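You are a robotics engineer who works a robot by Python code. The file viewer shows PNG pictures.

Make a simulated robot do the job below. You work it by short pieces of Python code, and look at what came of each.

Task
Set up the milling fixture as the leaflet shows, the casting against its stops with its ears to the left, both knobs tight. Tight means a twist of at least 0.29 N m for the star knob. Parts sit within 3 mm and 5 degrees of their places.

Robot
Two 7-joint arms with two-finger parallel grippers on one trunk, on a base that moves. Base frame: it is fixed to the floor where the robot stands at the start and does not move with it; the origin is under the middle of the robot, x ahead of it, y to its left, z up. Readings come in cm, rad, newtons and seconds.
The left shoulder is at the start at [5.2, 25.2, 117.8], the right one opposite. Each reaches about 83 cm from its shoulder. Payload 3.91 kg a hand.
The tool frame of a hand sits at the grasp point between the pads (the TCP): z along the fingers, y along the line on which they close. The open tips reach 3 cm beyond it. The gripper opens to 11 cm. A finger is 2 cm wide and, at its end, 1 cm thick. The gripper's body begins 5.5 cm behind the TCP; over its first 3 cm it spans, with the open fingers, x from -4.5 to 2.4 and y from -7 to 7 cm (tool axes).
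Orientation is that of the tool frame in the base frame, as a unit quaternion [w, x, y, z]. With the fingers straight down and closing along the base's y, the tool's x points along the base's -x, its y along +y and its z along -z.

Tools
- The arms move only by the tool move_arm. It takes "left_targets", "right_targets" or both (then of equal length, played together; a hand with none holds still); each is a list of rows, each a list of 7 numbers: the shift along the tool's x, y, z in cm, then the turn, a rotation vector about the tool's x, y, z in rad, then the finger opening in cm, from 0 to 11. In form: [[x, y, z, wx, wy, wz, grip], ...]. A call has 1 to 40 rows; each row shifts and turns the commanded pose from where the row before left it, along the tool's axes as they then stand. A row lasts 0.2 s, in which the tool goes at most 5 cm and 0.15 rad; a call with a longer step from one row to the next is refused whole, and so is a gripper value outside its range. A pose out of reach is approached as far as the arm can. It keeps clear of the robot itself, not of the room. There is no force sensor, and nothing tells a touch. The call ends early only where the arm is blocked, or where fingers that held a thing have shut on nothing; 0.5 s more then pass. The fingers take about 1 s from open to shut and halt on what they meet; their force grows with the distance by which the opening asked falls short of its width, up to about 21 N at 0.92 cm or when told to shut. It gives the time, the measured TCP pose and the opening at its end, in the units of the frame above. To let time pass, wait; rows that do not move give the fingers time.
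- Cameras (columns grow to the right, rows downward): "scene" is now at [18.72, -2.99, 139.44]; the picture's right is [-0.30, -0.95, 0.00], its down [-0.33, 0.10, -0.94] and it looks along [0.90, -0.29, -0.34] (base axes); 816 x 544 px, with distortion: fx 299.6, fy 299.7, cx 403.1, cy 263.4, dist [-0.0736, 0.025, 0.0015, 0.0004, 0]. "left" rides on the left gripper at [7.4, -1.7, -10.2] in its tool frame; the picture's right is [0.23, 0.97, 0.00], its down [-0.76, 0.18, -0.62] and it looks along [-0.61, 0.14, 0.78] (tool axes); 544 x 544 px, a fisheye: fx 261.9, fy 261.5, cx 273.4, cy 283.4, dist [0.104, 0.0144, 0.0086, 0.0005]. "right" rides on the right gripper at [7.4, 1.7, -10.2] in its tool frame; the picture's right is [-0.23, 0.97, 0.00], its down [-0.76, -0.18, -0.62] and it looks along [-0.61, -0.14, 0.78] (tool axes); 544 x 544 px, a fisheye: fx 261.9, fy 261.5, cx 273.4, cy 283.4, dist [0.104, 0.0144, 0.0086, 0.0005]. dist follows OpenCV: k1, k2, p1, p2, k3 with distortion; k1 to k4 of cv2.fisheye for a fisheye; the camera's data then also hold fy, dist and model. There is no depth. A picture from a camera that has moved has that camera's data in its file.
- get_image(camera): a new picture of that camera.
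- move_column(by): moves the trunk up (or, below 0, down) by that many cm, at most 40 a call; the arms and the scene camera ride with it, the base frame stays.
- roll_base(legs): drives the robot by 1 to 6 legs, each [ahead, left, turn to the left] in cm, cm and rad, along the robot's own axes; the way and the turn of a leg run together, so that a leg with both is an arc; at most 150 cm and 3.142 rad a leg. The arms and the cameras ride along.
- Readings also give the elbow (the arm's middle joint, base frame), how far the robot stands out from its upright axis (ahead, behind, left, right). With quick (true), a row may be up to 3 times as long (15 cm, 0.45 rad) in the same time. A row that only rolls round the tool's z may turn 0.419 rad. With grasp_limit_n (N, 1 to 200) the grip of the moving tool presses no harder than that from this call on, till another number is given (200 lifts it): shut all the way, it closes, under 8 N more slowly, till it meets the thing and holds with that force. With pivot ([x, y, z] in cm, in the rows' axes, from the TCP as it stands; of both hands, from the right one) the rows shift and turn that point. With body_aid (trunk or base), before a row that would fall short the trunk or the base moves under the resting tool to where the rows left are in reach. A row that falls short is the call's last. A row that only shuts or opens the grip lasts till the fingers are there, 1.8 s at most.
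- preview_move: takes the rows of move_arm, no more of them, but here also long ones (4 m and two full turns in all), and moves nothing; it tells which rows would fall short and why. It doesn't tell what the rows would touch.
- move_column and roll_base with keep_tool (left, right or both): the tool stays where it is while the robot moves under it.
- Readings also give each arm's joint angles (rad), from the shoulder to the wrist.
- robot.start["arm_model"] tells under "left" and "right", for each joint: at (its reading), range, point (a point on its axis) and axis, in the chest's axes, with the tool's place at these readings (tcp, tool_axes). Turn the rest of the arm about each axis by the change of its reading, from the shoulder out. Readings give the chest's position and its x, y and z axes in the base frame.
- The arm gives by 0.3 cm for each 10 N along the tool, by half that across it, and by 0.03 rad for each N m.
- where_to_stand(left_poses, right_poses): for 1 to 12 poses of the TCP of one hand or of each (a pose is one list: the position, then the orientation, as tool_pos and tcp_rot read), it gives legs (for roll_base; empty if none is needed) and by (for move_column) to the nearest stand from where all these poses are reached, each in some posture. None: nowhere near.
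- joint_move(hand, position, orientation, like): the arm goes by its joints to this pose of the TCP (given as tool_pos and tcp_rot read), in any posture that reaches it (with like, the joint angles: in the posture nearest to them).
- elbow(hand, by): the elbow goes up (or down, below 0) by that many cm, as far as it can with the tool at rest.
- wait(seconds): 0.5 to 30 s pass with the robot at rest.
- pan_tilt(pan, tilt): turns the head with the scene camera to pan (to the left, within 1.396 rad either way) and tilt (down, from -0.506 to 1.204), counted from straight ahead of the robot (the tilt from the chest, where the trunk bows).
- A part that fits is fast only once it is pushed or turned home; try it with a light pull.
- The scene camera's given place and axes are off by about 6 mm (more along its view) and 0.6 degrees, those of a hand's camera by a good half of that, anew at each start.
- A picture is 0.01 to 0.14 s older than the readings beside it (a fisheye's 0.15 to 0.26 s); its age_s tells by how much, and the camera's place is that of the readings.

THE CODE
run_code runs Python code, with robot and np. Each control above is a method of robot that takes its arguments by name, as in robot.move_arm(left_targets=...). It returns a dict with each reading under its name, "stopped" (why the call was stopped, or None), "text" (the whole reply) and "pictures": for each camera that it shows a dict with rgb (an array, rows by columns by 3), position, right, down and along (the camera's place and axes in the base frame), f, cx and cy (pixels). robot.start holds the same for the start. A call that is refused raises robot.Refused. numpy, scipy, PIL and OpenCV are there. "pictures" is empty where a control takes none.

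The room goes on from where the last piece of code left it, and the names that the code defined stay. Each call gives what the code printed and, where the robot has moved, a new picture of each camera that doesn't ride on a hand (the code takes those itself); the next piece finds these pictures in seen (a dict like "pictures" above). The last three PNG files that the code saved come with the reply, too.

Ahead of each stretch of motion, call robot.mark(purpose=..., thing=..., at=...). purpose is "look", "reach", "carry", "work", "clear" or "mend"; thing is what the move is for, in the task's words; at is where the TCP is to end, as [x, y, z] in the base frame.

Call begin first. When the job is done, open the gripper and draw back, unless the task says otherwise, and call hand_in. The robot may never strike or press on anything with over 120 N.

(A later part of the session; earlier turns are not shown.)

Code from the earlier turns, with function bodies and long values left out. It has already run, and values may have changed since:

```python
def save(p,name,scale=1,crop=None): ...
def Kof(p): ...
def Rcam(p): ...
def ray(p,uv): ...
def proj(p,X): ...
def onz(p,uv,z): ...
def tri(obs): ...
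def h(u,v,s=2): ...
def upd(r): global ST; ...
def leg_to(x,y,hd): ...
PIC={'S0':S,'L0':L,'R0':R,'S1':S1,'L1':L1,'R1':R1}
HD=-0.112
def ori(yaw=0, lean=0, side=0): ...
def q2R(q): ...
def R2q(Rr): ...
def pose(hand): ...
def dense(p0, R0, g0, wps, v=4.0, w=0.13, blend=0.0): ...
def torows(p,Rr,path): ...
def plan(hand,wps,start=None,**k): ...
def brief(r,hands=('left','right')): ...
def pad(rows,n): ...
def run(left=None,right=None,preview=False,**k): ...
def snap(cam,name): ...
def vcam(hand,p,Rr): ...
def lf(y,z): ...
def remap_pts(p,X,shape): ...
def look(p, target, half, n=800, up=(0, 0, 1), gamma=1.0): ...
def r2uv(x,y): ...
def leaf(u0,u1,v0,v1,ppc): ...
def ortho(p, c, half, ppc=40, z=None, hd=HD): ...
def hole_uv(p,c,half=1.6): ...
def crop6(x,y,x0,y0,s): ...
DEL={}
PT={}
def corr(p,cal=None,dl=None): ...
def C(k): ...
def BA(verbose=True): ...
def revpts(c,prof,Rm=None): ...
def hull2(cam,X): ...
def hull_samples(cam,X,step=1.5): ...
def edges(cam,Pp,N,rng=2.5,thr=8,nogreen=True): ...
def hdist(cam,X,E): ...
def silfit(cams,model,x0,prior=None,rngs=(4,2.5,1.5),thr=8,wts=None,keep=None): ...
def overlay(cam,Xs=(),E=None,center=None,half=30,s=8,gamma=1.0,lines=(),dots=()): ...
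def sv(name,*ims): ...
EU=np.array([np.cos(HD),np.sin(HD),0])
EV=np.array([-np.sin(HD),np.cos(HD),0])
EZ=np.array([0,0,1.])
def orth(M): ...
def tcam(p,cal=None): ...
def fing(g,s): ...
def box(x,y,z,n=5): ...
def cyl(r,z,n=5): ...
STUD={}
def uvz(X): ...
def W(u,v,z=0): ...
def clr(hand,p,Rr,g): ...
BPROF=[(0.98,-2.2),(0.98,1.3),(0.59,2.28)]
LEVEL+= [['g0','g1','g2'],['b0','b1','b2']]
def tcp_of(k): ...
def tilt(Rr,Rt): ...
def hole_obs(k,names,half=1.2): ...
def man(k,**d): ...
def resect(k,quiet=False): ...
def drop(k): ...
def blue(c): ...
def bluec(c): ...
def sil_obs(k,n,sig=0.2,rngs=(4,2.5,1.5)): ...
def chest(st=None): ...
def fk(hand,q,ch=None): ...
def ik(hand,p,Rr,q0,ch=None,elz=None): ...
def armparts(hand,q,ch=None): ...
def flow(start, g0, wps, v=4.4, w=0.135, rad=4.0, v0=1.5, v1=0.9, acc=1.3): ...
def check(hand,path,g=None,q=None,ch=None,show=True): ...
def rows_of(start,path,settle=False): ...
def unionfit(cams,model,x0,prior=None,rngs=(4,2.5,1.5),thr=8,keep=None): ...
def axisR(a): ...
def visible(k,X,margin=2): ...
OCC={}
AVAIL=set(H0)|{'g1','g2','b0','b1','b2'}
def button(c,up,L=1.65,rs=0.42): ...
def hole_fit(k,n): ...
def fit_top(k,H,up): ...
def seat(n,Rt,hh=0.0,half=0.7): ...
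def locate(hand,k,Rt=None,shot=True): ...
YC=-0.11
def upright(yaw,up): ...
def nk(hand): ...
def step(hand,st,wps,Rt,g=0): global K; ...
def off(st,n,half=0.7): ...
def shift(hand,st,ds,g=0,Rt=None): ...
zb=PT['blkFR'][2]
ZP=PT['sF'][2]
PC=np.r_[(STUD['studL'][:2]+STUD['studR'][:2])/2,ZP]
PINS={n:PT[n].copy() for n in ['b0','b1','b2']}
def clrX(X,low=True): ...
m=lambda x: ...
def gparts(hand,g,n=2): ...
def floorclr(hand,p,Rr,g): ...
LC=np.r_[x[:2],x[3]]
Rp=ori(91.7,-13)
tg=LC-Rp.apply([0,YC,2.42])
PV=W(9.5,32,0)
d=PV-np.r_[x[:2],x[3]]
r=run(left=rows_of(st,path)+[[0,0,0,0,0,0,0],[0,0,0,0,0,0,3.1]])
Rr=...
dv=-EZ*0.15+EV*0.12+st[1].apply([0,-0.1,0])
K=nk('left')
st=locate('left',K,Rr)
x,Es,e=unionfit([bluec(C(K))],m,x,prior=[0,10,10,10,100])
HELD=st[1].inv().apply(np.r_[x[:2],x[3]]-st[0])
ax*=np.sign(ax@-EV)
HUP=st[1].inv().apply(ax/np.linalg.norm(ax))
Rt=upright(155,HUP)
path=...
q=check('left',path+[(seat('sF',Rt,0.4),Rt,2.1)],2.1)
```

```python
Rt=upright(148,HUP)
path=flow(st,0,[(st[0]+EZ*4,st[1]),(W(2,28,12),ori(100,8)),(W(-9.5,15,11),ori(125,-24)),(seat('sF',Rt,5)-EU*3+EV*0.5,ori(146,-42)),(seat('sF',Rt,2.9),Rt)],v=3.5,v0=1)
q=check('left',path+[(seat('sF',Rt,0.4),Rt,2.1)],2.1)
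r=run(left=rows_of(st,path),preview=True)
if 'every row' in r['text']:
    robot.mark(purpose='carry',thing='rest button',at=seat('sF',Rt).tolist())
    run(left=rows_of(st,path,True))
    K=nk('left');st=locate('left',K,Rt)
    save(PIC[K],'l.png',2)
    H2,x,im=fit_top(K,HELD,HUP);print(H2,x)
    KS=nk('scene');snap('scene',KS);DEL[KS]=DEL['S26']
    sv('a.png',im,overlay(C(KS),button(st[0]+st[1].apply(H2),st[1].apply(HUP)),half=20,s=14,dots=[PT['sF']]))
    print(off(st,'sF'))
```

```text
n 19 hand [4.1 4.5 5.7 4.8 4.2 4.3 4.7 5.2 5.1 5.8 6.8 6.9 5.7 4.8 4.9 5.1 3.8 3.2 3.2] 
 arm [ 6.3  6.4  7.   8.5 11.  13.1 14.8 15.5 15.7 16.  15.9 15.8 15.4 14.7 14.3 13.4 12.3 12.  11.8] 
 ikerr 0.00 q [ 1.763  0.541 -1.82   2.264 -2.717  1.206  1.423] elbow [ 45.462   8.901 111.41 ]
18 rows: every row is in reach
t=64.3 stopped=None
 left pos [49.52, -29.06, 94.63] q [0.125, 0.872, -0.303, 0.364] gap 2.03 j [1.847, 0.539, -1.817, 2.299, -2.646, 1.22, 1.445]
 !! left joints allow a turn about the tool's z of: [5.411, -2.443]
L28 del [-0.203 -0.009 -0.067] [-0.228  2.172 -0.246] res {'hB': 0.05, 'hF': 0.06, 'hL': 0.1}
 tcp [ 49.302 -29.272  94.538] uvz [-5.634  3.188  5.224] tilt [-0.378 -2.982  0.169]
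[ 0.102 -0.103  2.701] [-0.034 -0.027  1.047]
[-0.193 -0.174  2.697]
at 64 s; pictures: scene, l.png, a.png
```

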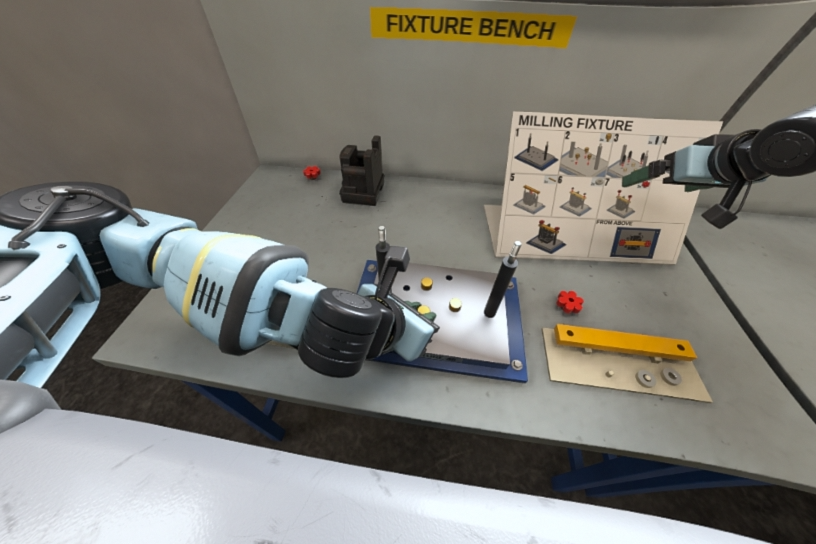

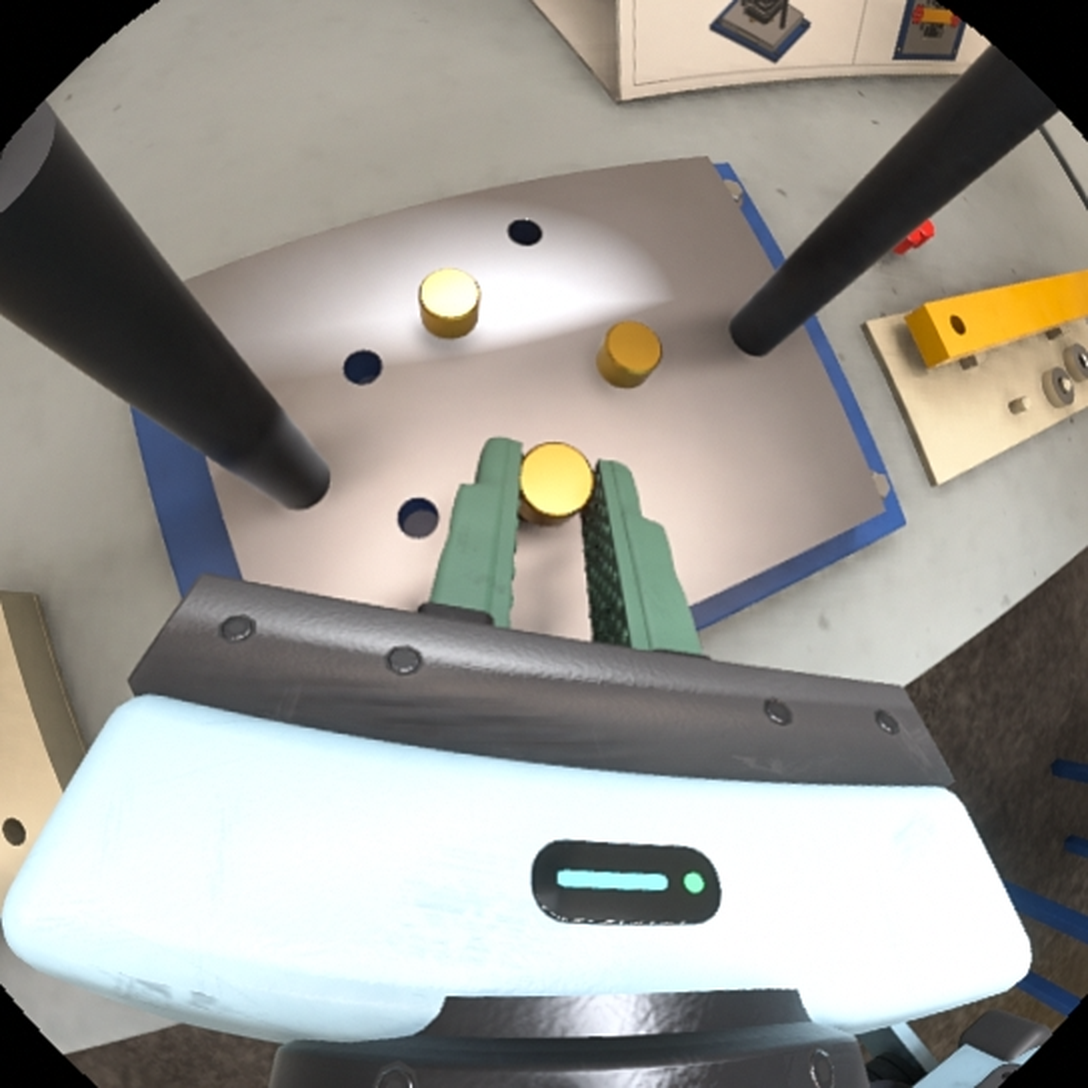

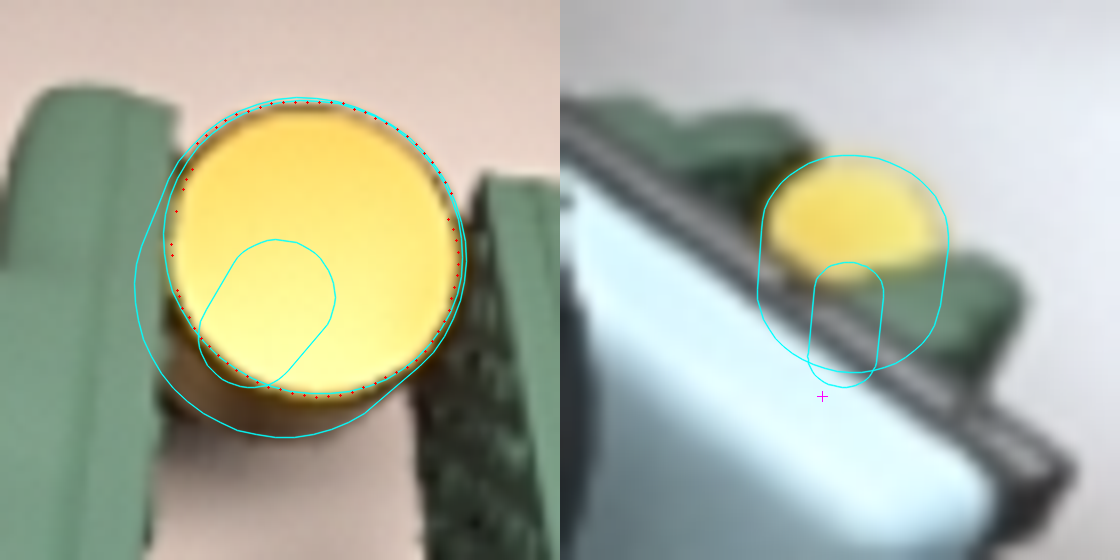

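```python
HELD=H2;OCC['left']=button(HELD,HUP)
def insert(hand,st,n,Rt,L,half,fit):
    e=off(st,n,half);print('off',e)
    st=shift(hand,st,[([-e[0]*.75,-e[1]*.75,L+0.3-e[2]],0.5)],Rt=Rt);e=off(st,n,half);print('off',e)
    if np.hypot(*e[:2])>0.16:
        st=shift(hand,st,[([-e[0]*.6,-e[1]*.6,L+0.2-e[2]],0.5)],Rt=Rt);e=off(st,n,half);print('off',e)
    if np.hypot(*e[:2])>0.16: return st,e,False
    st=shift(hand,st,[([-e[0]*.55,-e[1]*.55,-0.1],0.5),([0,0,L-0.35-e[2]],0.35)],Rt=Rt);e=off(st,n,half);print('off',e)
    H2,x,im=fit(K,HELD,HUP);print(H2,x);sv('a.png',im)
    return st,e,bool(e[2]<L-0.3 and np.linalg.norm(H2-HELD)<0.08)
st,e,ok=insert('left',st,'sF',Rt,1.65,0.7,fit_top);print(ok)
if ok:
    st=shift('left',st,[([-e[0]*.3,-e[1]*.3,0.42-e[2]],0.4)],Rt=Rt);e=off(st,'sF');print('off',e)
    H2,x,im=fit_top(K,HELD,HUP);print(H2,x);sv('a.png',im)
```

```text
off [-0.15  -0.175  2.697]
t=65.2 stopped=None
 left pos [49.72, -28.79, 93.93] q [0.125, 0.872, -0.303, 0.364] gap 2.03 j [1.833, 0.55, -1.826, 2.29, -2.665, 1.206, 1.436]
 !! left joints allow a turn about the tool's z of: [5.411, -2.443]
L30 del [-0.375 -0.027  0.059] [-1.825  0.795  0.303] res {'hB': 0.07, 'hL': 0.07}
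 tcp [ 49.513 -28.942  93.829] uvz [-5.461  3.539  4.516] tilt [-1.537 -5.801  3.034]
off [0.07  0.158 1.994]
t=66.0 stopped=None
 left pos [49.73, -28.88, 93.64] q [0.124, 0.872, -0.303, 0.363] gap 2.03 j [1.845, 0.543, -1.843, 2.285, -2.669, 1.199, 1.454]
 !! left joints allow a turn about the tool's z of: [5.411, -2.443]
L31 del [-0.165  0.023 -0.078] [-0.733  1.6    1.397] res {'hB': 0.05, 'hL': 0.13, 'hF': 0.05}
 tcp [ 49.512 -29.041  93.596] uvz [-5.451  3.44   4.283] tilt [-0.671 -0.579  4.188]
off [0.06  0.062 1.752]
t=67.0 stopped=None
 left pos [49.73, -29.02, 93.21] q [0.125, 0.872, -0.303, 0.363] gap 2.03 j [1.833, 0.541, -1.847, 2.278, -2.681, 1.196, 1.454]
 !! left joints allow a turn about the tool's z of: [2.443, -2.443]
L32 del [-0.223 -0.007 -0.018] [-1.773  1.138  1.006] res {'hB': 0.08, 'hL': 0.13, 'hF': 0.04}
 tcp [ 49.482 -29.129  93.243] uvz [-5.47   3.35   3.929] tilt [-2.797 -0.821  2.866]
off [ 0.03  -0.032  1.401]
[ 0.101 -0.095  2.7  ] [0.001 0.008 1.045]
False
at 67 s; pictures: scene, a.png
```

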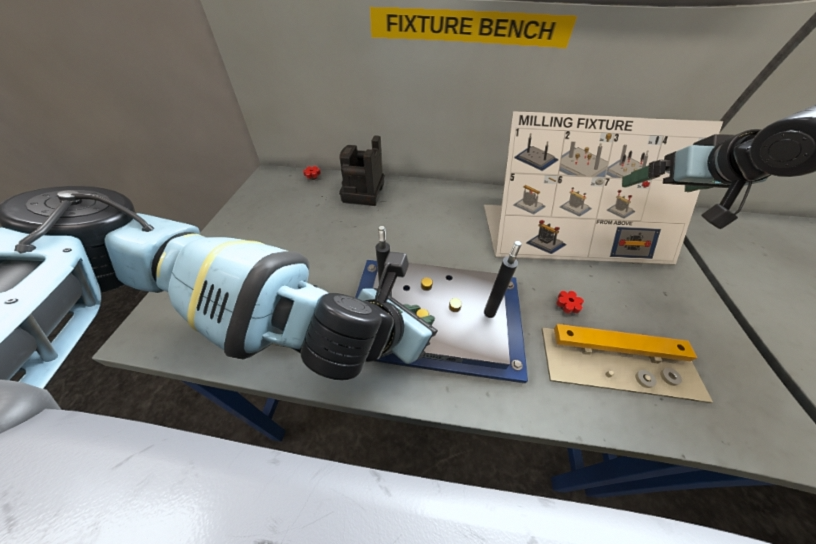

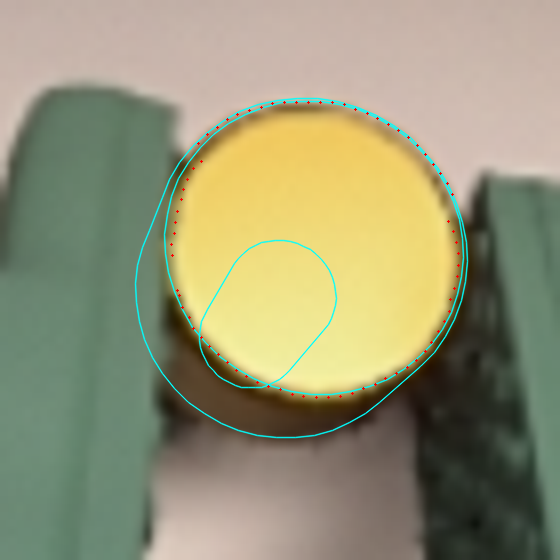

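```python
z0=e[2]
st=shift('left',st,[([0,0,-0.4],0.2)],Rt=Rt);e=off(st,'sF');print('off',e)
if z0-e[2]>0.28:
    st=shift('left',st,[([0,0,0.42-e[2]],0.4)],Rt=Rt);e=off(st,'sF');print('off',e)
H2,x,im=fit_top(K,HELD,HUP);print(H2,x);sv('a.png',im)
```

```text
t=67.9 stopped=None
 left pos [49.61, -28.98, 92.85] q [0.127, 0.871, -0.303, 0.364] gap 2.03 j [1.822, 0.543, -1.85, 2.272, -2.697, 1.187, 1.452]
 !! left joints allow a turn about the tool's z of: [2.443, -2.443]
L33 del [-0.135 -0.049 -0.047] [-2.249  1.033  1.556] res {'hB': 0.08, 'hF': 0.05, 'hL': 0.14}
 tcp [ 49.491 -29.117  92.757] uvz [-5.463  3.363  3.444] tilt [-4.039 -2.109  0.453]
off [ 0.038 -0.026  0.919]
t=68.8 stopped=None
 left pos [49.7, -28.88, 92.41] q [0.126, 0.872, -0.303, 0.364] gap 2.03 j [1.81, 0.538, -1.855, 2.267, -2.709, 1.19, 1.456]
 !! left joints allow a turn about the tool's z of: [5.411, -2.269]
L34 del [-0.097  0.022 -0.045] [-0.676  0.951  1.948] res {'hB': 0.04, 'hF': 0.05, 'hL': 0.1}
 tcp [ 49.484 -29.13   92.276] uvz [-5.469  3.349  2.963] tilt [-2.848 -2.595  3.729]
off [ 0.035 -0.031  0.438]
[ 0.101 -0.094  2.701] [0.001 0.008 1.045]
at 69 s; pictures: scene, a.png
```

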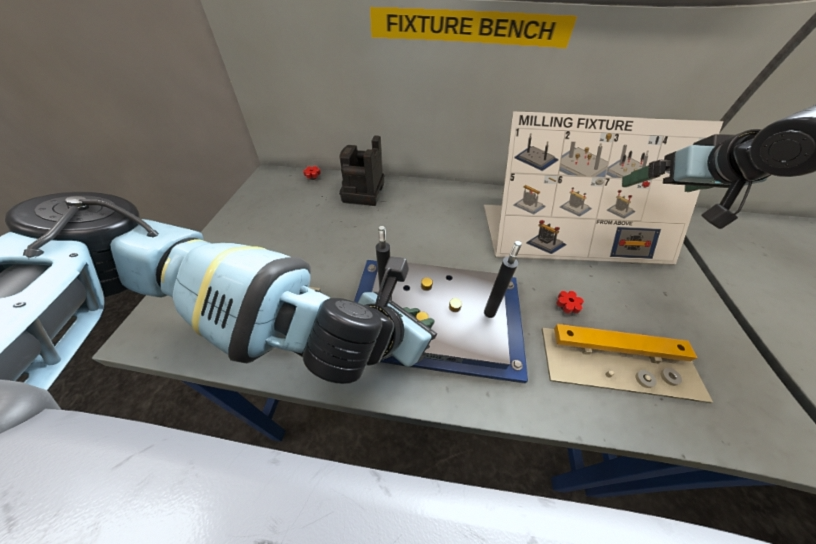

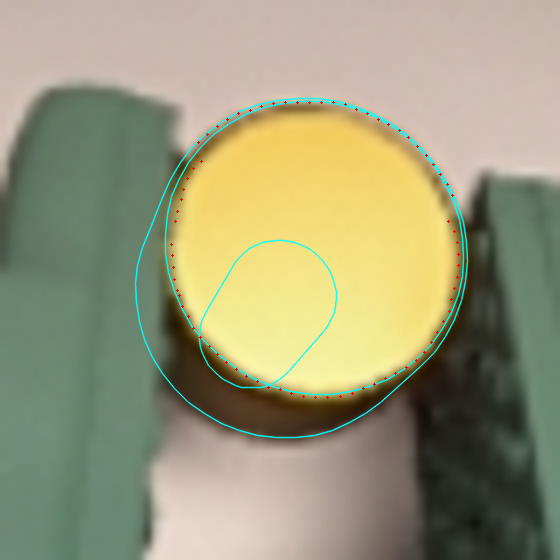

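```python
robot.mark(purpose='clear',thing='rest button',at=st[0].tolist())
run(left=[[0,0,0,0,0,0,3.4]]*3)
AVAIL.discard('sF');OCC['left']=[]
K=nk('left');st=locate('left',K,Rt)
KS=nk('scene');snap('scene',KS);DEL[KS]=DEL['S26']
sv('a.png',overlay(C(K),button(PT['sF']+EZ*.7,EZ)[:1],half=35,s=8),overlay(C(KS),button(PT['sF']+EZ*.7,EZ)[:1]+button(PT['sR']+EZ*.7,EZ)[:1],half=35,s=8))
Rp=ori(33,22)
tg=np.r_[PT['b0'][:2],zb+2.6]-Rp.apply([0,YC,2.1])
path=flow(st,3.4,[(st[0]+EZ*3.5-EU*.5,st[1]),(W(-9.5,4,8),ori(135,-30)),(W(-11,16,10),ori(75,-3)),(tg+EZ*6.5-EU*1.5,Rp),(tg+EZ*3.5,Rp)],v=4)
q=check('left',path)
r=run(left=rows_of(st,path),preview=True)
```

```text
t=69.8 stopped=None
 left pos [49.71, -28.87, 92.41] q [0.125, 0.872, -0.304, 0.363] gap 3.45 j [1.81, 0.538, -1.855, 2.267, -2.709, 1.192, 1.456]
 !! left joints allow a turn about the tool's z of: [5.411, -2.269]
L35 del [-0.097  0.028 -0.027] [-0.534  0.691  1.377] res {'hB': 0.05, 'hL': 0.05}
 tcp [ 49.485 -29.112  92.293] uvz [-5.469  3.367  2.98 ] tilt [-2.709 -2.833  3.379]
n 21 hand [3.4 3.8 4.2 4.4 4.2 4.1 4.  4.  4.1 4.4 4.7 5.  5.3 5.6 5.9 6.2 5.  4.1 3.  1.3 0.8] 
 arm [11.9 12.4 12.7 12.6 12.3 12.1 12.  11.9 11.9 11.9 12.  12.2 12.3 12.5 12.7 13.  13.4 13.8 13.9 12.9 12.3] 
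 ikerr 0.00 q [ 2.258  0.834 -2.053  2.176 -1.926  1.376 -1.181] elbow [ 40.676  17.692 123.725]
21 rows: every row is in reach
at 70 s; pictures: scene, a.png
```

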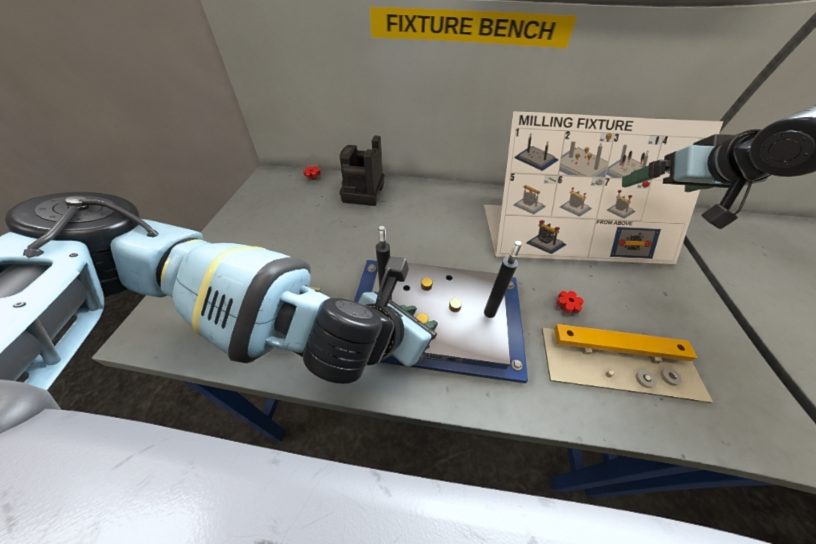

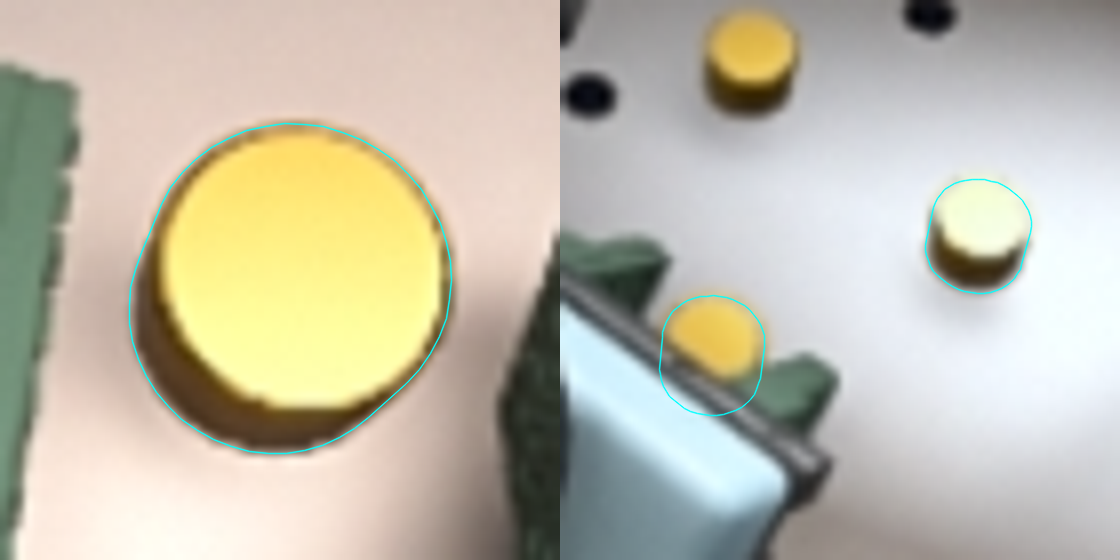

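```python
for n in ['sF','sR','sB']:
    PT['g'+n]=PT[n]+EZ*0.72;AVAIL.add('g'+n)
LEVEL.append(['gsF','gsR','gsB'])
def pin(c,up,L=1.65,rs=0.65):
    M=axisR(up);return [revpts(c,BPROF,M),revpts(c,[(rs,-2.2),(rs,-2.2-L+0.15),(rs-0.12,-2.2-L)],M)]
def fit_pin(k,H,up,free=False,L=None):
    tc=tcam(PIC[k]);M=axisR(up);L=L or PINL
    m=lambda x:pin(H+M@[x[0],x[1],0],up+M@[x[2],x[3],0],x[4])[:2 if free else 1]
    x,Es,e=unionfit([tc],m,[0,0,0,0,L],prior=[0,0,20,20,0.5],rngs=(3,2,1.5),thr=5)
    return H+M@[x[0],x[1],0],x,overlay(tc,m(x),Es[0],half=60,s=5,gamma=.7)
PINL=1.65
robot.mark(purpose='reach',thing='stop pin',at=tg.tolist())
run(left=rows_of(st,path,True))
K=nk('left');st=locate('left',K,Rp)
KS=nk('scene');snap('scene',KS);hole_obs(KS,['hF','hL']);resect(KS)
for n in ['gsF','gsR','gsB']: print(n,sil_obs(KS,n)[1]-PT[n][:2])
def grab_pin(st,n,Rp):
    global HELD,HUP,K
    tg=np.r_[PT[n][:2],zb+2.6]-st[1].apply([0,YC,2.1]);d=tg-st[0];d[:2]*=0.8;print('d',d)
    path=dense(st[0],st[1],3.4,[(st[0]+d,st[1],3.4,1.3)])
    run(left=rows_of(st,path)+[[0,0,0,0,0,0,0]])
    AVAIL.discard(n);PINS.pop(n)
    K=nk('left');st=locate('left',K,Rp)
    HELD=st[1].inv().apply(PT[n]-st[0]);HUP=st[1].inv().apply(EZ);HUP[1]=0;print(HELD,HUP)
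    HELD,x,im=fit_pin(K,HELD,HUP);print(HELD,x);sv('a.png',im);OCC['left']=pin(HELD,HUP)
    return st
st=grab_pin(st,'b0',Rp)
```

```text
t=74.5 stopped=None
 left pos [55.19, -7.29, 96.23] q [0.186, -0.225, 0.955, 0.044] gap 3.45 j [2.293, 0.822, -2.101, 2.166, -1.915, 1.342, -1.182]
 !! left joints allow a turn about the tool's z of: [1.92, -4.363]
L37 del [0.041 0.088 0.073] [-1.171 -0.47   4.019] res {'b0': 0.09, 'k0': 0.09, 'k1': 0.39, 'k2': 0.4}
 tcp [55.297 -7.16  96.269] uvz [-2.147 25.831  6.955] tilt [-0.528  1.618  2.928]
hF 1.293 True; hL 1.272 True; 
S38 del [ 0.011 -0.005  0.003] [-0.115 -0.26  -0.533] res {'hF': 0.08, 'hL': 0.09}
gsF [ 0.034 -0.012]
gsR [ 0.085 -0.014]
gsB [0.046 0.011]
d [-0.257 -0.125 -3.398]
t=76.0 stopped=None
 left pos [54.95, -7.17, 92.98] q [0.186, -0.225, 0.955, 0.049] gap 1.92 j [2.22, 0.801, -2.128, 2.159, -1.998, 1.319, -1.133]
 !! left joints allow a turn about the tool's z of: [1.92, -4.363]
L39 del [ 0.048  0.081 -0.028] [-1.818 -0.059  7.08 ] res {'k0': 0.04, 'k1': 0.45, 'k2': 0.45}
 tcp [54.903 -7.295 92.957] uvz [-2.524 25.652  3.643] tilt [7.557 1.853 2.757]
[ 0.121 -0.18   2.531] [-0.376  0.    -0.927]
[ 0.153 -0.099  2.518] [-0.034  0.081 -0.013  0.011  1.65 ]
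at 76 s; pictures: scene, a.png
```

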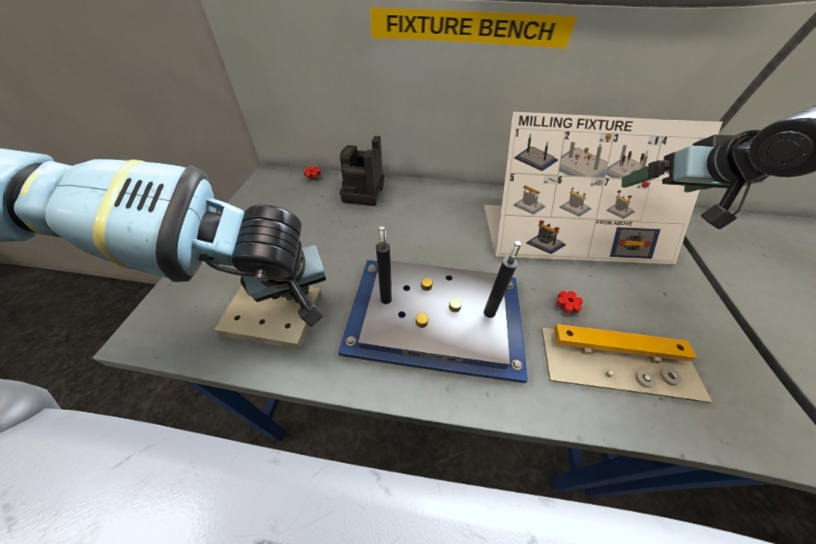

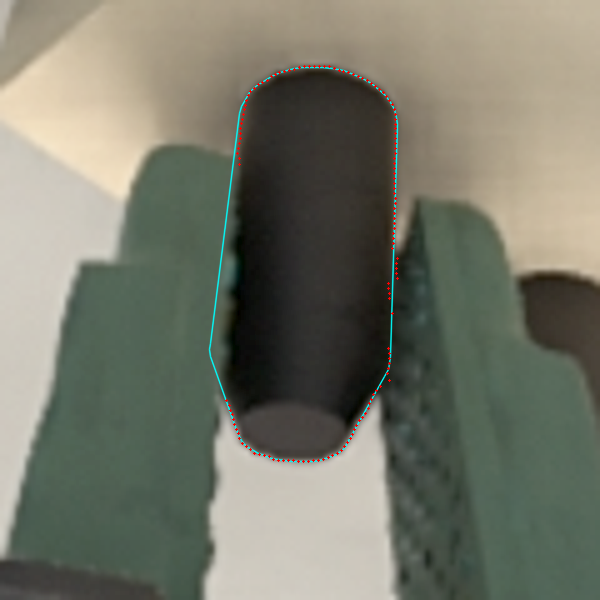

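```python
def rebuild():
    global zb,ZP,PC
    old=PT['hF'].copy();BA(False);zb=PT['blkFR'][2];ZP=PT['sF'][2];d=PT['hF']-old;PC=PC+d;PC[2]=ZP
    for s in STUD.values(): s[:2]+=d[:2]
    print('frame shift',d);return d
for n in ['gsR','gsB']:
    for k in ['L28','L35']: sil_obs(k,n,0.3)
sil_obs('L35','gsF',0.3);sil_obs('L15','gsB',0.3)
rebuild()
for n in ['sF','sR','sB']: print(n,PT['g'+n]-PT[n])
resect(K);st=tcp_of(K)
HELD=st[1].inv().apply(PT['b0']-st[0]);HELD,x,im=fit_pin(K,HELD,HUP);print(HELD,x)
Rt=upright(38,HUP)
robot.mark(purpose='carry',thing='stop pin',at=seat('hF',Rt,0,2.2).tolist())
p0=st[0]
path=dense(st[0],st[1],0,[(p0+EZ*2.4,st[1],0,1.2)])
path+=flow((p0+EZ*2.4,st[1]),0,[(p0+EZ*5,st[1]),(W(-9.5,17,9.5),Rt),(W(-9.5,5,9),Rt),(seat('hF',Rt,4.3,2.2)-EU*1.2-EV*1,Rt),(seat('hF',Rt,3.2,2.2),Rt)],v=3.5)
check('left',path+[(seat('hF',Rt,0,2.2),Rt,3.2)],2.0)
run(left=rows_of(st,path,True))
K=nk('left');st=locate('left',K,Rt)
H2,x,im=fit_pin(K,HELD,HUP,True);print(H2,x);sv('a.png',im)
save(PIC[K],'l.png',2);print(off(st,'hF',2.2))
```

```text
scene [ 0.105 -0.107 -0.544] [ 4.313  6.72  -0.461] sd [0.073 0.096 0.073] [1.756 1.344 1.392]
left [-0.291  0.243 -0.2  ] [-4.495  7.986 -1.556] sd [0.021 0.038 0.051] [1.164 0.828 0.976]
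right [ 0.362 -0.024  0.374] [ 5.625 -2.444 -3.525] sd [0.099 0.124 0.081] [2.474 1.961 1.668]
cost 348.4902618299967 dof 538
frame shift [0.083 0.016 0.046]
sF [ 0.002 -0.005  0.736]
sR [0.024 0.009 0.738]
sB [0.026 0.002 0.733]
L39 del [ 0.049  0.015 -0.017] [-0.763 -0.213  1.656] res {'k0': 0.04, 'k1': 0.01, 'k2': 0.05}
[ 0.033 -0.021  2.558] [-0.007  0.065  0.005  0.014  1.65 ]
n 14 hand [1.5 1.5 2.2 4.5 6.1 5.3 4.8 5.1 5.6 6.2 4.6 2.8 2.1 2.1] 
 arm [11.1 11.6 12.3 12.2 11.9 12.3 12.7 12.9 11.9 10.7  9.1  8.   7.5  5.3] 
 ikerr 0.00 q [ 2.152  0.195 -1.964  1.884 -1.78   1.446 -0.772] elbow [ 47.648  -2.319 123.099]
t=79.3 stopped=None
 left pos [51.73, -26.95, 97.18] q [0.185, -0.267, 0.945, 0.051] gap 1.91 j [2.211, 0.22, -1.922, 1.916, -1.721, 1.478, -0.791]
 !! left joints allow a turn about the tool's z of: [2.094, -3.84]
L40 del [-0.004 -0.06  -0.01 ] [-1.619  0.846  0.613] res {'gsB': 0.24, 'gsF': 0.33, 'gsR': 0.15, 'hB': 0.03, 'hL': 0.11, 'k0': 0.03}
 tcp [ 51.758 -26.945  97.19 ] uvz [-3.533  5.749  7.83 ] tilt [-2.905  0.259 -1.84 ]
[ 0.011 -0.029  2.567] [ 0.024 -0.007  0.009  0.005  1.844]
[-0.006  0.178  3.24 ]
at 79 s; pictures: scene, a.png, l.png
```

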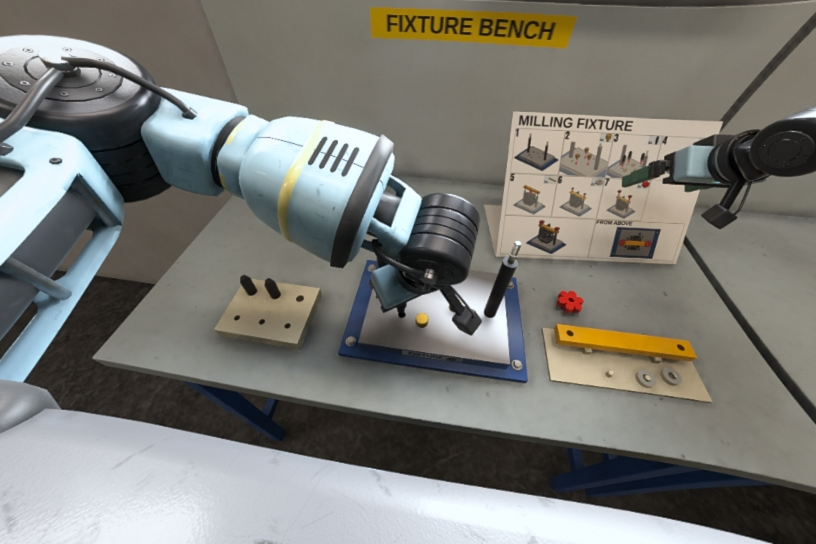

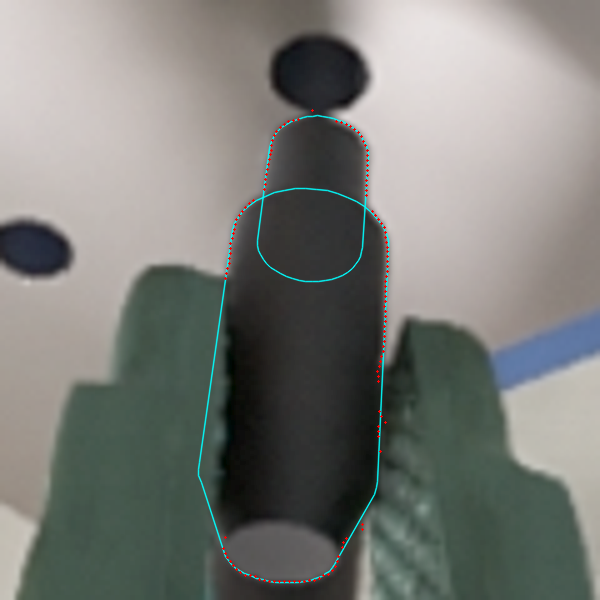

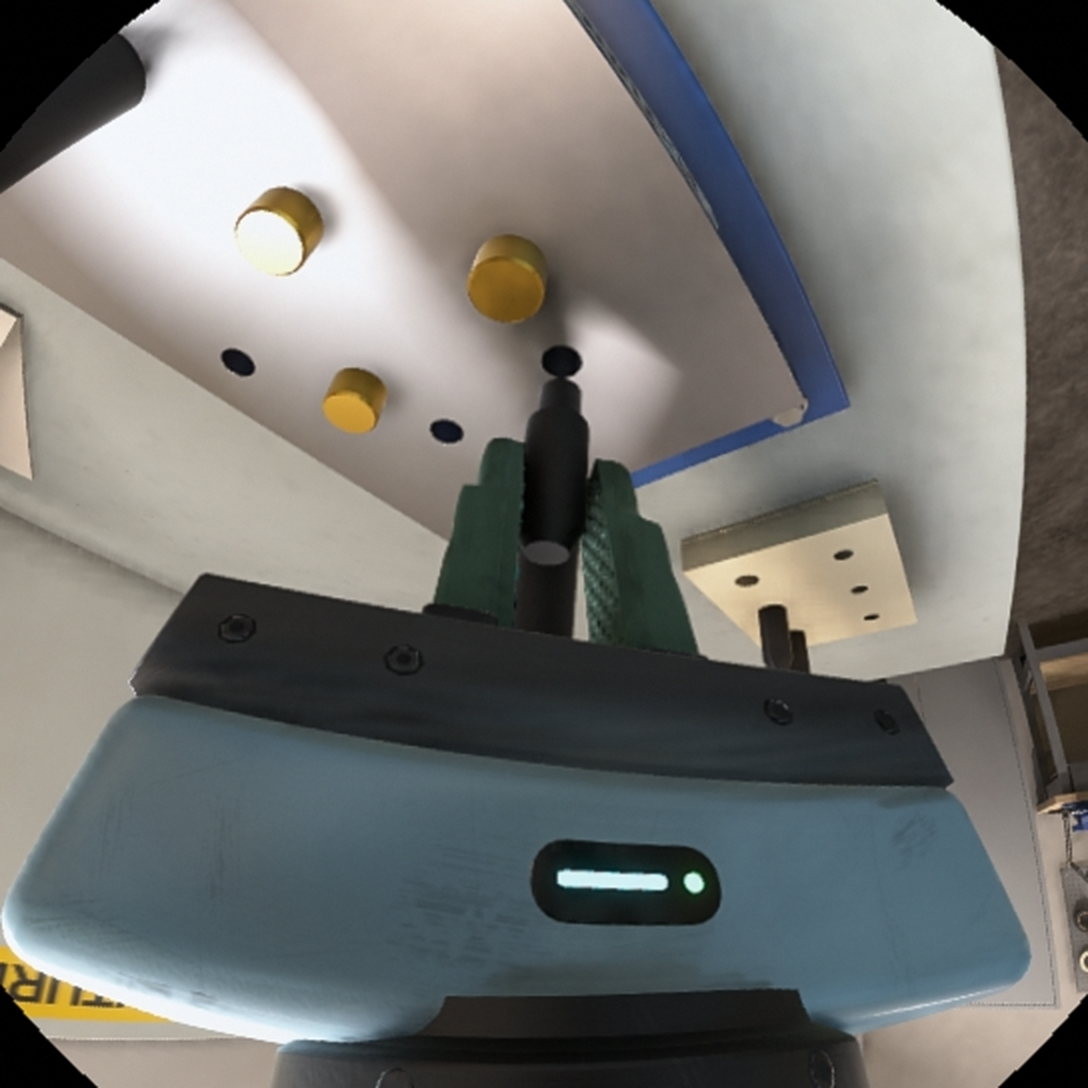

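```python
YC=-0.03;PINL=1.85
def set_tip(H2,x):
    global HELD,TIP
    HELD=H2;TIP=H2-(HUP+0.6*axisR(HUP)@[x[2],x[3],0])*(2.2+PINL);OCC['left']=pin(HELD,HUP,PINL)
def off(st,n,half=None): return st[0]+st[1].apply(TIP)-PT[n]+EZ*PINL
set_tip(H2,x)
fp=lambda k,H,u:fit_pin(k,H,u,False)
def put_pin(st,n,Rt):
    e=off(st,n);print('off',e)
    st=shift('left',st,[([-e[0]*.6,-e[1]*.6,PINL+0.3-e[2]],0.5)],Rt=Rt);e=off(st,n);print('off',e)
    if np.hypot(*e[:2])>0.2: return st,False
    st=shift('left',st,[([-e[0]*.5,-e[1]*.5,-0.1],0.5),([0,0,PINL-0.4-e[2]],0.35)],Rt=Rt);e=off(st,n);print('off',e)
    H2,x,im=fp(K,HELD,HUP);print(H2,x);sv('a.png',im)
    if e[2]>PINL-0.25 or np.linalg.norm(H2-HELD)>0.08: return st,False
    robot.mark(purpose='work',thing='stop pin',at=(st[0]-EZ*e[2]).tolist())
    st=shift('left',st,[([-e[0]*.3,-e[1]*.3,-0.2-e[2]],0.55)],Rt=Rt);e=off(st,n);print('off',e)
    H2,x,im=fp(K,HELD,HUP);print(H2,x);sv('a.png',im,overlay(C(K),pin(PT[n]+EZ*2.2,EZ)[:1],half=60,s=5,gamma=.7))
    return st,bool(e[2]<0.12)
st,ok=put_pin(st,'hF',Rt);print(ok)
```

```text
off [0.004 0.152 3.24 ]
t=80.4 stopped=None
 left pos [51.53, -27.04, 96.23] q [0.184, -0.267, 0.945, 0.052] gap 1.91 j [2.194, 0.213, -1.934, 1.913, -1.74, 1.47, -0.778]
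 !! left joints allow a turn about the tool's z of: [2.094, -4.014]
L41 del [-0.     0.038  0.017] [0.893 0.517 0.526] res {'gsB': 0.26, 'gsF': 0.31, 'gsR': 0.22, 'hB': 0.02, 'hL': 0.2, 'k0': 0.05, 'k1': 0.11, 'k2': 0.03}
 tcp [ 51.603 -27.018  96.157] uvz [-3.679  5.66   6.797] tilt [-1.445  0.314 -0.671]
off [-0.152  0.09   2.208]
t=81.7 stopped=None
 left pos [51.76, -27.2, 95.33] q [0.183, -0.267, 0.945, 0.052] gap 1.91 j [2.176, 0.206, -1.946, 1.897, -1.752, 1.461, -0.782]
 !! left joints allow a turn about the tool's z of: [2.094, -4.014]
L42 del [ 0.043 -0.015 -0.074] [0.377 0.376 0.322] res {'gsB': 0.16, 'gsF': 0.4, 'gsR': 0.22, 'hB': 0.04, 'hL': 0.14, 'k1': 0.08, 'k2': 0.08}
 tcp [ 51.777 -27.125  95.279] uvz [-3.495  5.572  5.919] tilt [-0.41   2.078 -0.941]
off [ 0.011 -0.011  1.329]
[ 0.015 -0.03   2.565] [-0.005 -0.001  0.013  0.002  1.85 ]
t=82.8 stopped=None
 left pos [51.75, -27.08, 93.94] q [0.184, -0.267, 0.944, 0.052] gap 1.91 j [2.154, 0.199, -1.963, 1.89, -1.78, 1.449, -0.771]
 !! left joints allow a turn about the tool's z of: [2.269, -4.014]
L43 del [0.031 0.129 0.015] [-0.555  0.795  0.742] res {'gsB': 0.13, 'gsF': 0.21, 'gsR': 0.15, 'hB': 0.05, 'k1': 0.08, 'k2': 0.11}
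 tcp [ 51.806 -27.122  93.97 ] uvz [-3.466  5.579  4.61 ] tilt [-0.838  1.479 -0.582]
off [ 0.044 -0.011  0.02 ]
[ 0.023 -0.026  2.562] [-0.013  0.003  0.025  0.005  1.85 ]
True
at 83 s; pictures: scene, a.png
```

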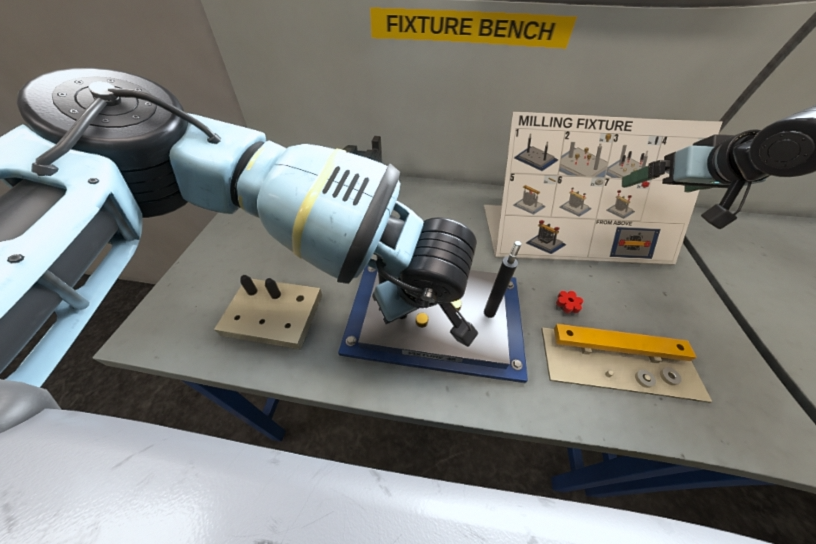

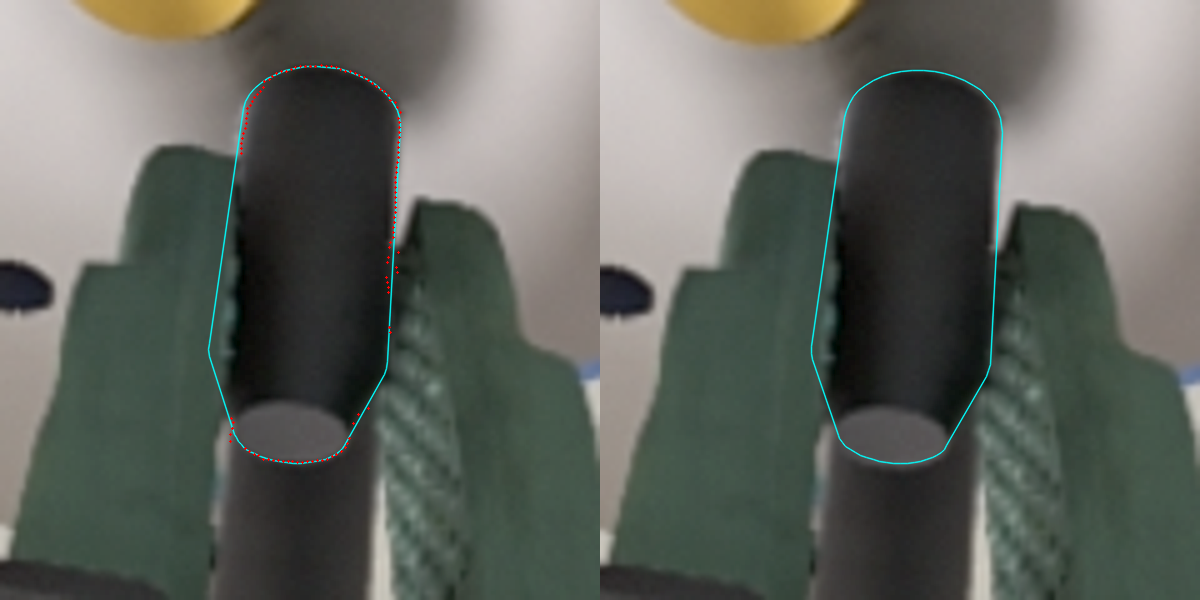

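```python
def placed_pin(n):
    AVAIL.discard(n);OCC['left']=[];PT['b'+n]=PT[n]+EZ*2.2;PINS['b'+n]=PT['b'+n].copy()
placed_pin('hF')
for ln in (-12,-16,-20,-25):
    print(ln,[round(float(clr('left',PT['hL']+EZ*2.6-ori(y,ln).apply([0,0,2.1]),ori(y,ln),3.3)),1) for y in (-35,-30,-25,-20,-15,-10,-5)])
Rp=ori(-5,-18)
tg=np.r_[PT['b1'][:2],zb+2.6]-Rp.apply([0,YC,2.1])
cmd=(st[0]-EZ*0.22,st[1])
path=flow(st,3.4,[(st[0]+EZ*4.2-EU*.5-EV*.4,st[1]),(W(-9.5,5.5,10),st[1]),(W(-10.5,17,10.5),ori(20,5)),(tg+EZ*6-EU*1-EV*1,Rp),(tg+EZ*3.5,Rp)],v=4)
q=check('left',path)
```

```text
-12 [-0.2, 0.2, 0.5, 0.9, 1.3, 1.6, 1.4]
-16 [0.0, 0.2, 0.6, 0.9, 1.3, 1.6, 1.3]
-20 [1.0, 1.0, 1.1, 1.3, 1.5, 1.5, 1.3]
-25 [1.8, 2.1, 2.1, 1.9, 1.7, 1.5, 1.3]
n 13 hand [0.7 1.2 3.1 4.3 5.6 5.7 6.  6.7 5.6 3.4 2.6 1.3 0.9] 
 arm [ 6.2  8.3 10.7 12.7 12.7 12.7 12.9 13.8 14.7 15.7 17.3 17.8 17.4] 
 ikerr 0.00 q [ 2.102  0.848 -1.878  1.636 -1.294  1.613 -2.484] elbow [ 41.126  17.826 120.56 ]
at 83 s; pictures: none, as the robot has not moved
```

```python
Rp=ori(0,-24)
tg=np.r_[PT['b1'][:2],zb+2.6]-Rp.apply([0,YC,2.1])
path=flow(st,3.4,[(st[0]+EZ*4.2-EU*.5-EV*.4,st[1]),(W(-9.5,5.5,10),st[1]),(W(-10.5,17,10.5),ori(20,3)),(tg+EZ*6-EU*1-EV*1,Rp),(tg+EZ*3.5,Rp)],v=4)
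q=check('left',path)
robot.mark(purpose='clear',thing='stop pin',at=st[0].tolist())
run(left=rows_of(cmd,[(st[0],st[1],3.4)])+[[0,0,0,0,0,0,3.4]])
robot.mark(purpose='reach',thing='stop pin',at=tg.tolist())
run(left=rows_of(st,path,True))
K=nk('left');st=locate('left',K,Rp)
save(PIC[K],'l.png',2)
st=grab_pin(st,'b1',Rp)
Rt=upright(-26,HUP)
p0=st[0]
path=dense(st[0],st[1],0,[(p0+EZ*2.4,st[1],0,1.2)])
path+=flow((p0+EZ*2.4,st[1]),0,[(p0+EZ*5.5,st[1]),(W(7,17,10),upright(-15,HUP)),(W(6.8,6.5,9.5),Rt),(seat('hL',Rt,4.3,2.2)+EU*0.7-EV*.5,Rt),(seat('hL',Rt,3.2,2.2),Rt)],v=3.5)
check('left',path+[(seat('hL',Rt,0,2.2),Rt,3.2)],2.0)
run(left=rows_of(st,path),preview=True)
```

```text
n 13 hand [0.7 1.3 3.1 4.3 5.5 5.6 5.8 6.5 5.8 3.5 2.5 1.2 0.8] 
 arm [ 6.2  8.3 10.8 12.7 12.5 12.4 12.6 13.6 14.4 15.7 17.8 17.2 16.6] 
 ikerr 0.00 q [ 2.066  0.808 -1.859  1.53  -1.221  1.688 -2.456] elbow [ 41.982  16.746 119.832]
t=83.6 stopped=None
 left pos [51.87, -27.09, 94.05] q [0.184, -0.267, 0.944, 0.052] gap 3.42 j [2.154, 0.201, -1.963, 1.888, -1.78, 1.449, -0.773]
 !! left joints allow a turn about the tool's z of: [2.269, -4.014]
t=86.6 stopped=None
 left pos [57.32, -2.14, 96.46] q [-0.207, 0.056, 0.977, 0.011] gap 3.42 j [2.086, 0.801, -1.892, 1.522, -1.206, 1.672, -2.47]
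 !! left joints allow a turn about the tool's z of: [0.524, -5.585]
L44 del [-0.039 -0.01   0.101] [ 0.413  0.92  -1.392] res {'b1': 0.08, 'k0': 0.03, 'k1': 0.04, 'k2': 0.02}
 tcp [57.35  -2.25  96.335] uvz [-0.737 30.915  6.976] tilt [-2.145 -0.497 -3.338]
d [-0.097  0.088 -3.437]
t=88.1 stopped=None
 left pos [57.18, -2.03, 92.96] q [-0.207, 0.056, 0.977, 0.012] gap 1.9 j [2.023, 0.794, -1.901, 1.508, -1.244, 1.618, -2.482]
 !! left joints allow a turn about the tool's z of: [0.524, -5.585]
L45 del [-0.018 -0.094  0.054] [-1.237  0.366 -0.661] res {'k0': 0.03, 'k1': 0.03, 'k2': 0.03}
 tcp [57.235 -2.126 92.869] uvz [-0.864 31.025  3.51 ] tilt [-1.28  -0.744 -4.355]
[-0.139 -0.047  2.426] [ 0.406  0.    -0.914]
[-0.104 -0.107  2.442] [-0.039 -0.061 -0.024 -0.037  1.85 ]
n 15 hand [1.4 1.8 2.  4.1 6.8 8.1 6.2 5.  4.5 3.5 3.3 3.8 2.6 2.2 2. ] 
 arm [14.8 15.8 16.9 18.2 16.3 14.7 13.7 12.1  9.9  7.9  6.5  5.2  4.2  3.7  1.3] 
 ikerr 0.00 q [ 1.967  0.045 -1.842  0.987 -1.226  1.725 -2.682] elbow [ 47.875  -7.569 117.463]
14 rows: every row is in reach
at 88 s; pictures: scene, l.png, a.png
```

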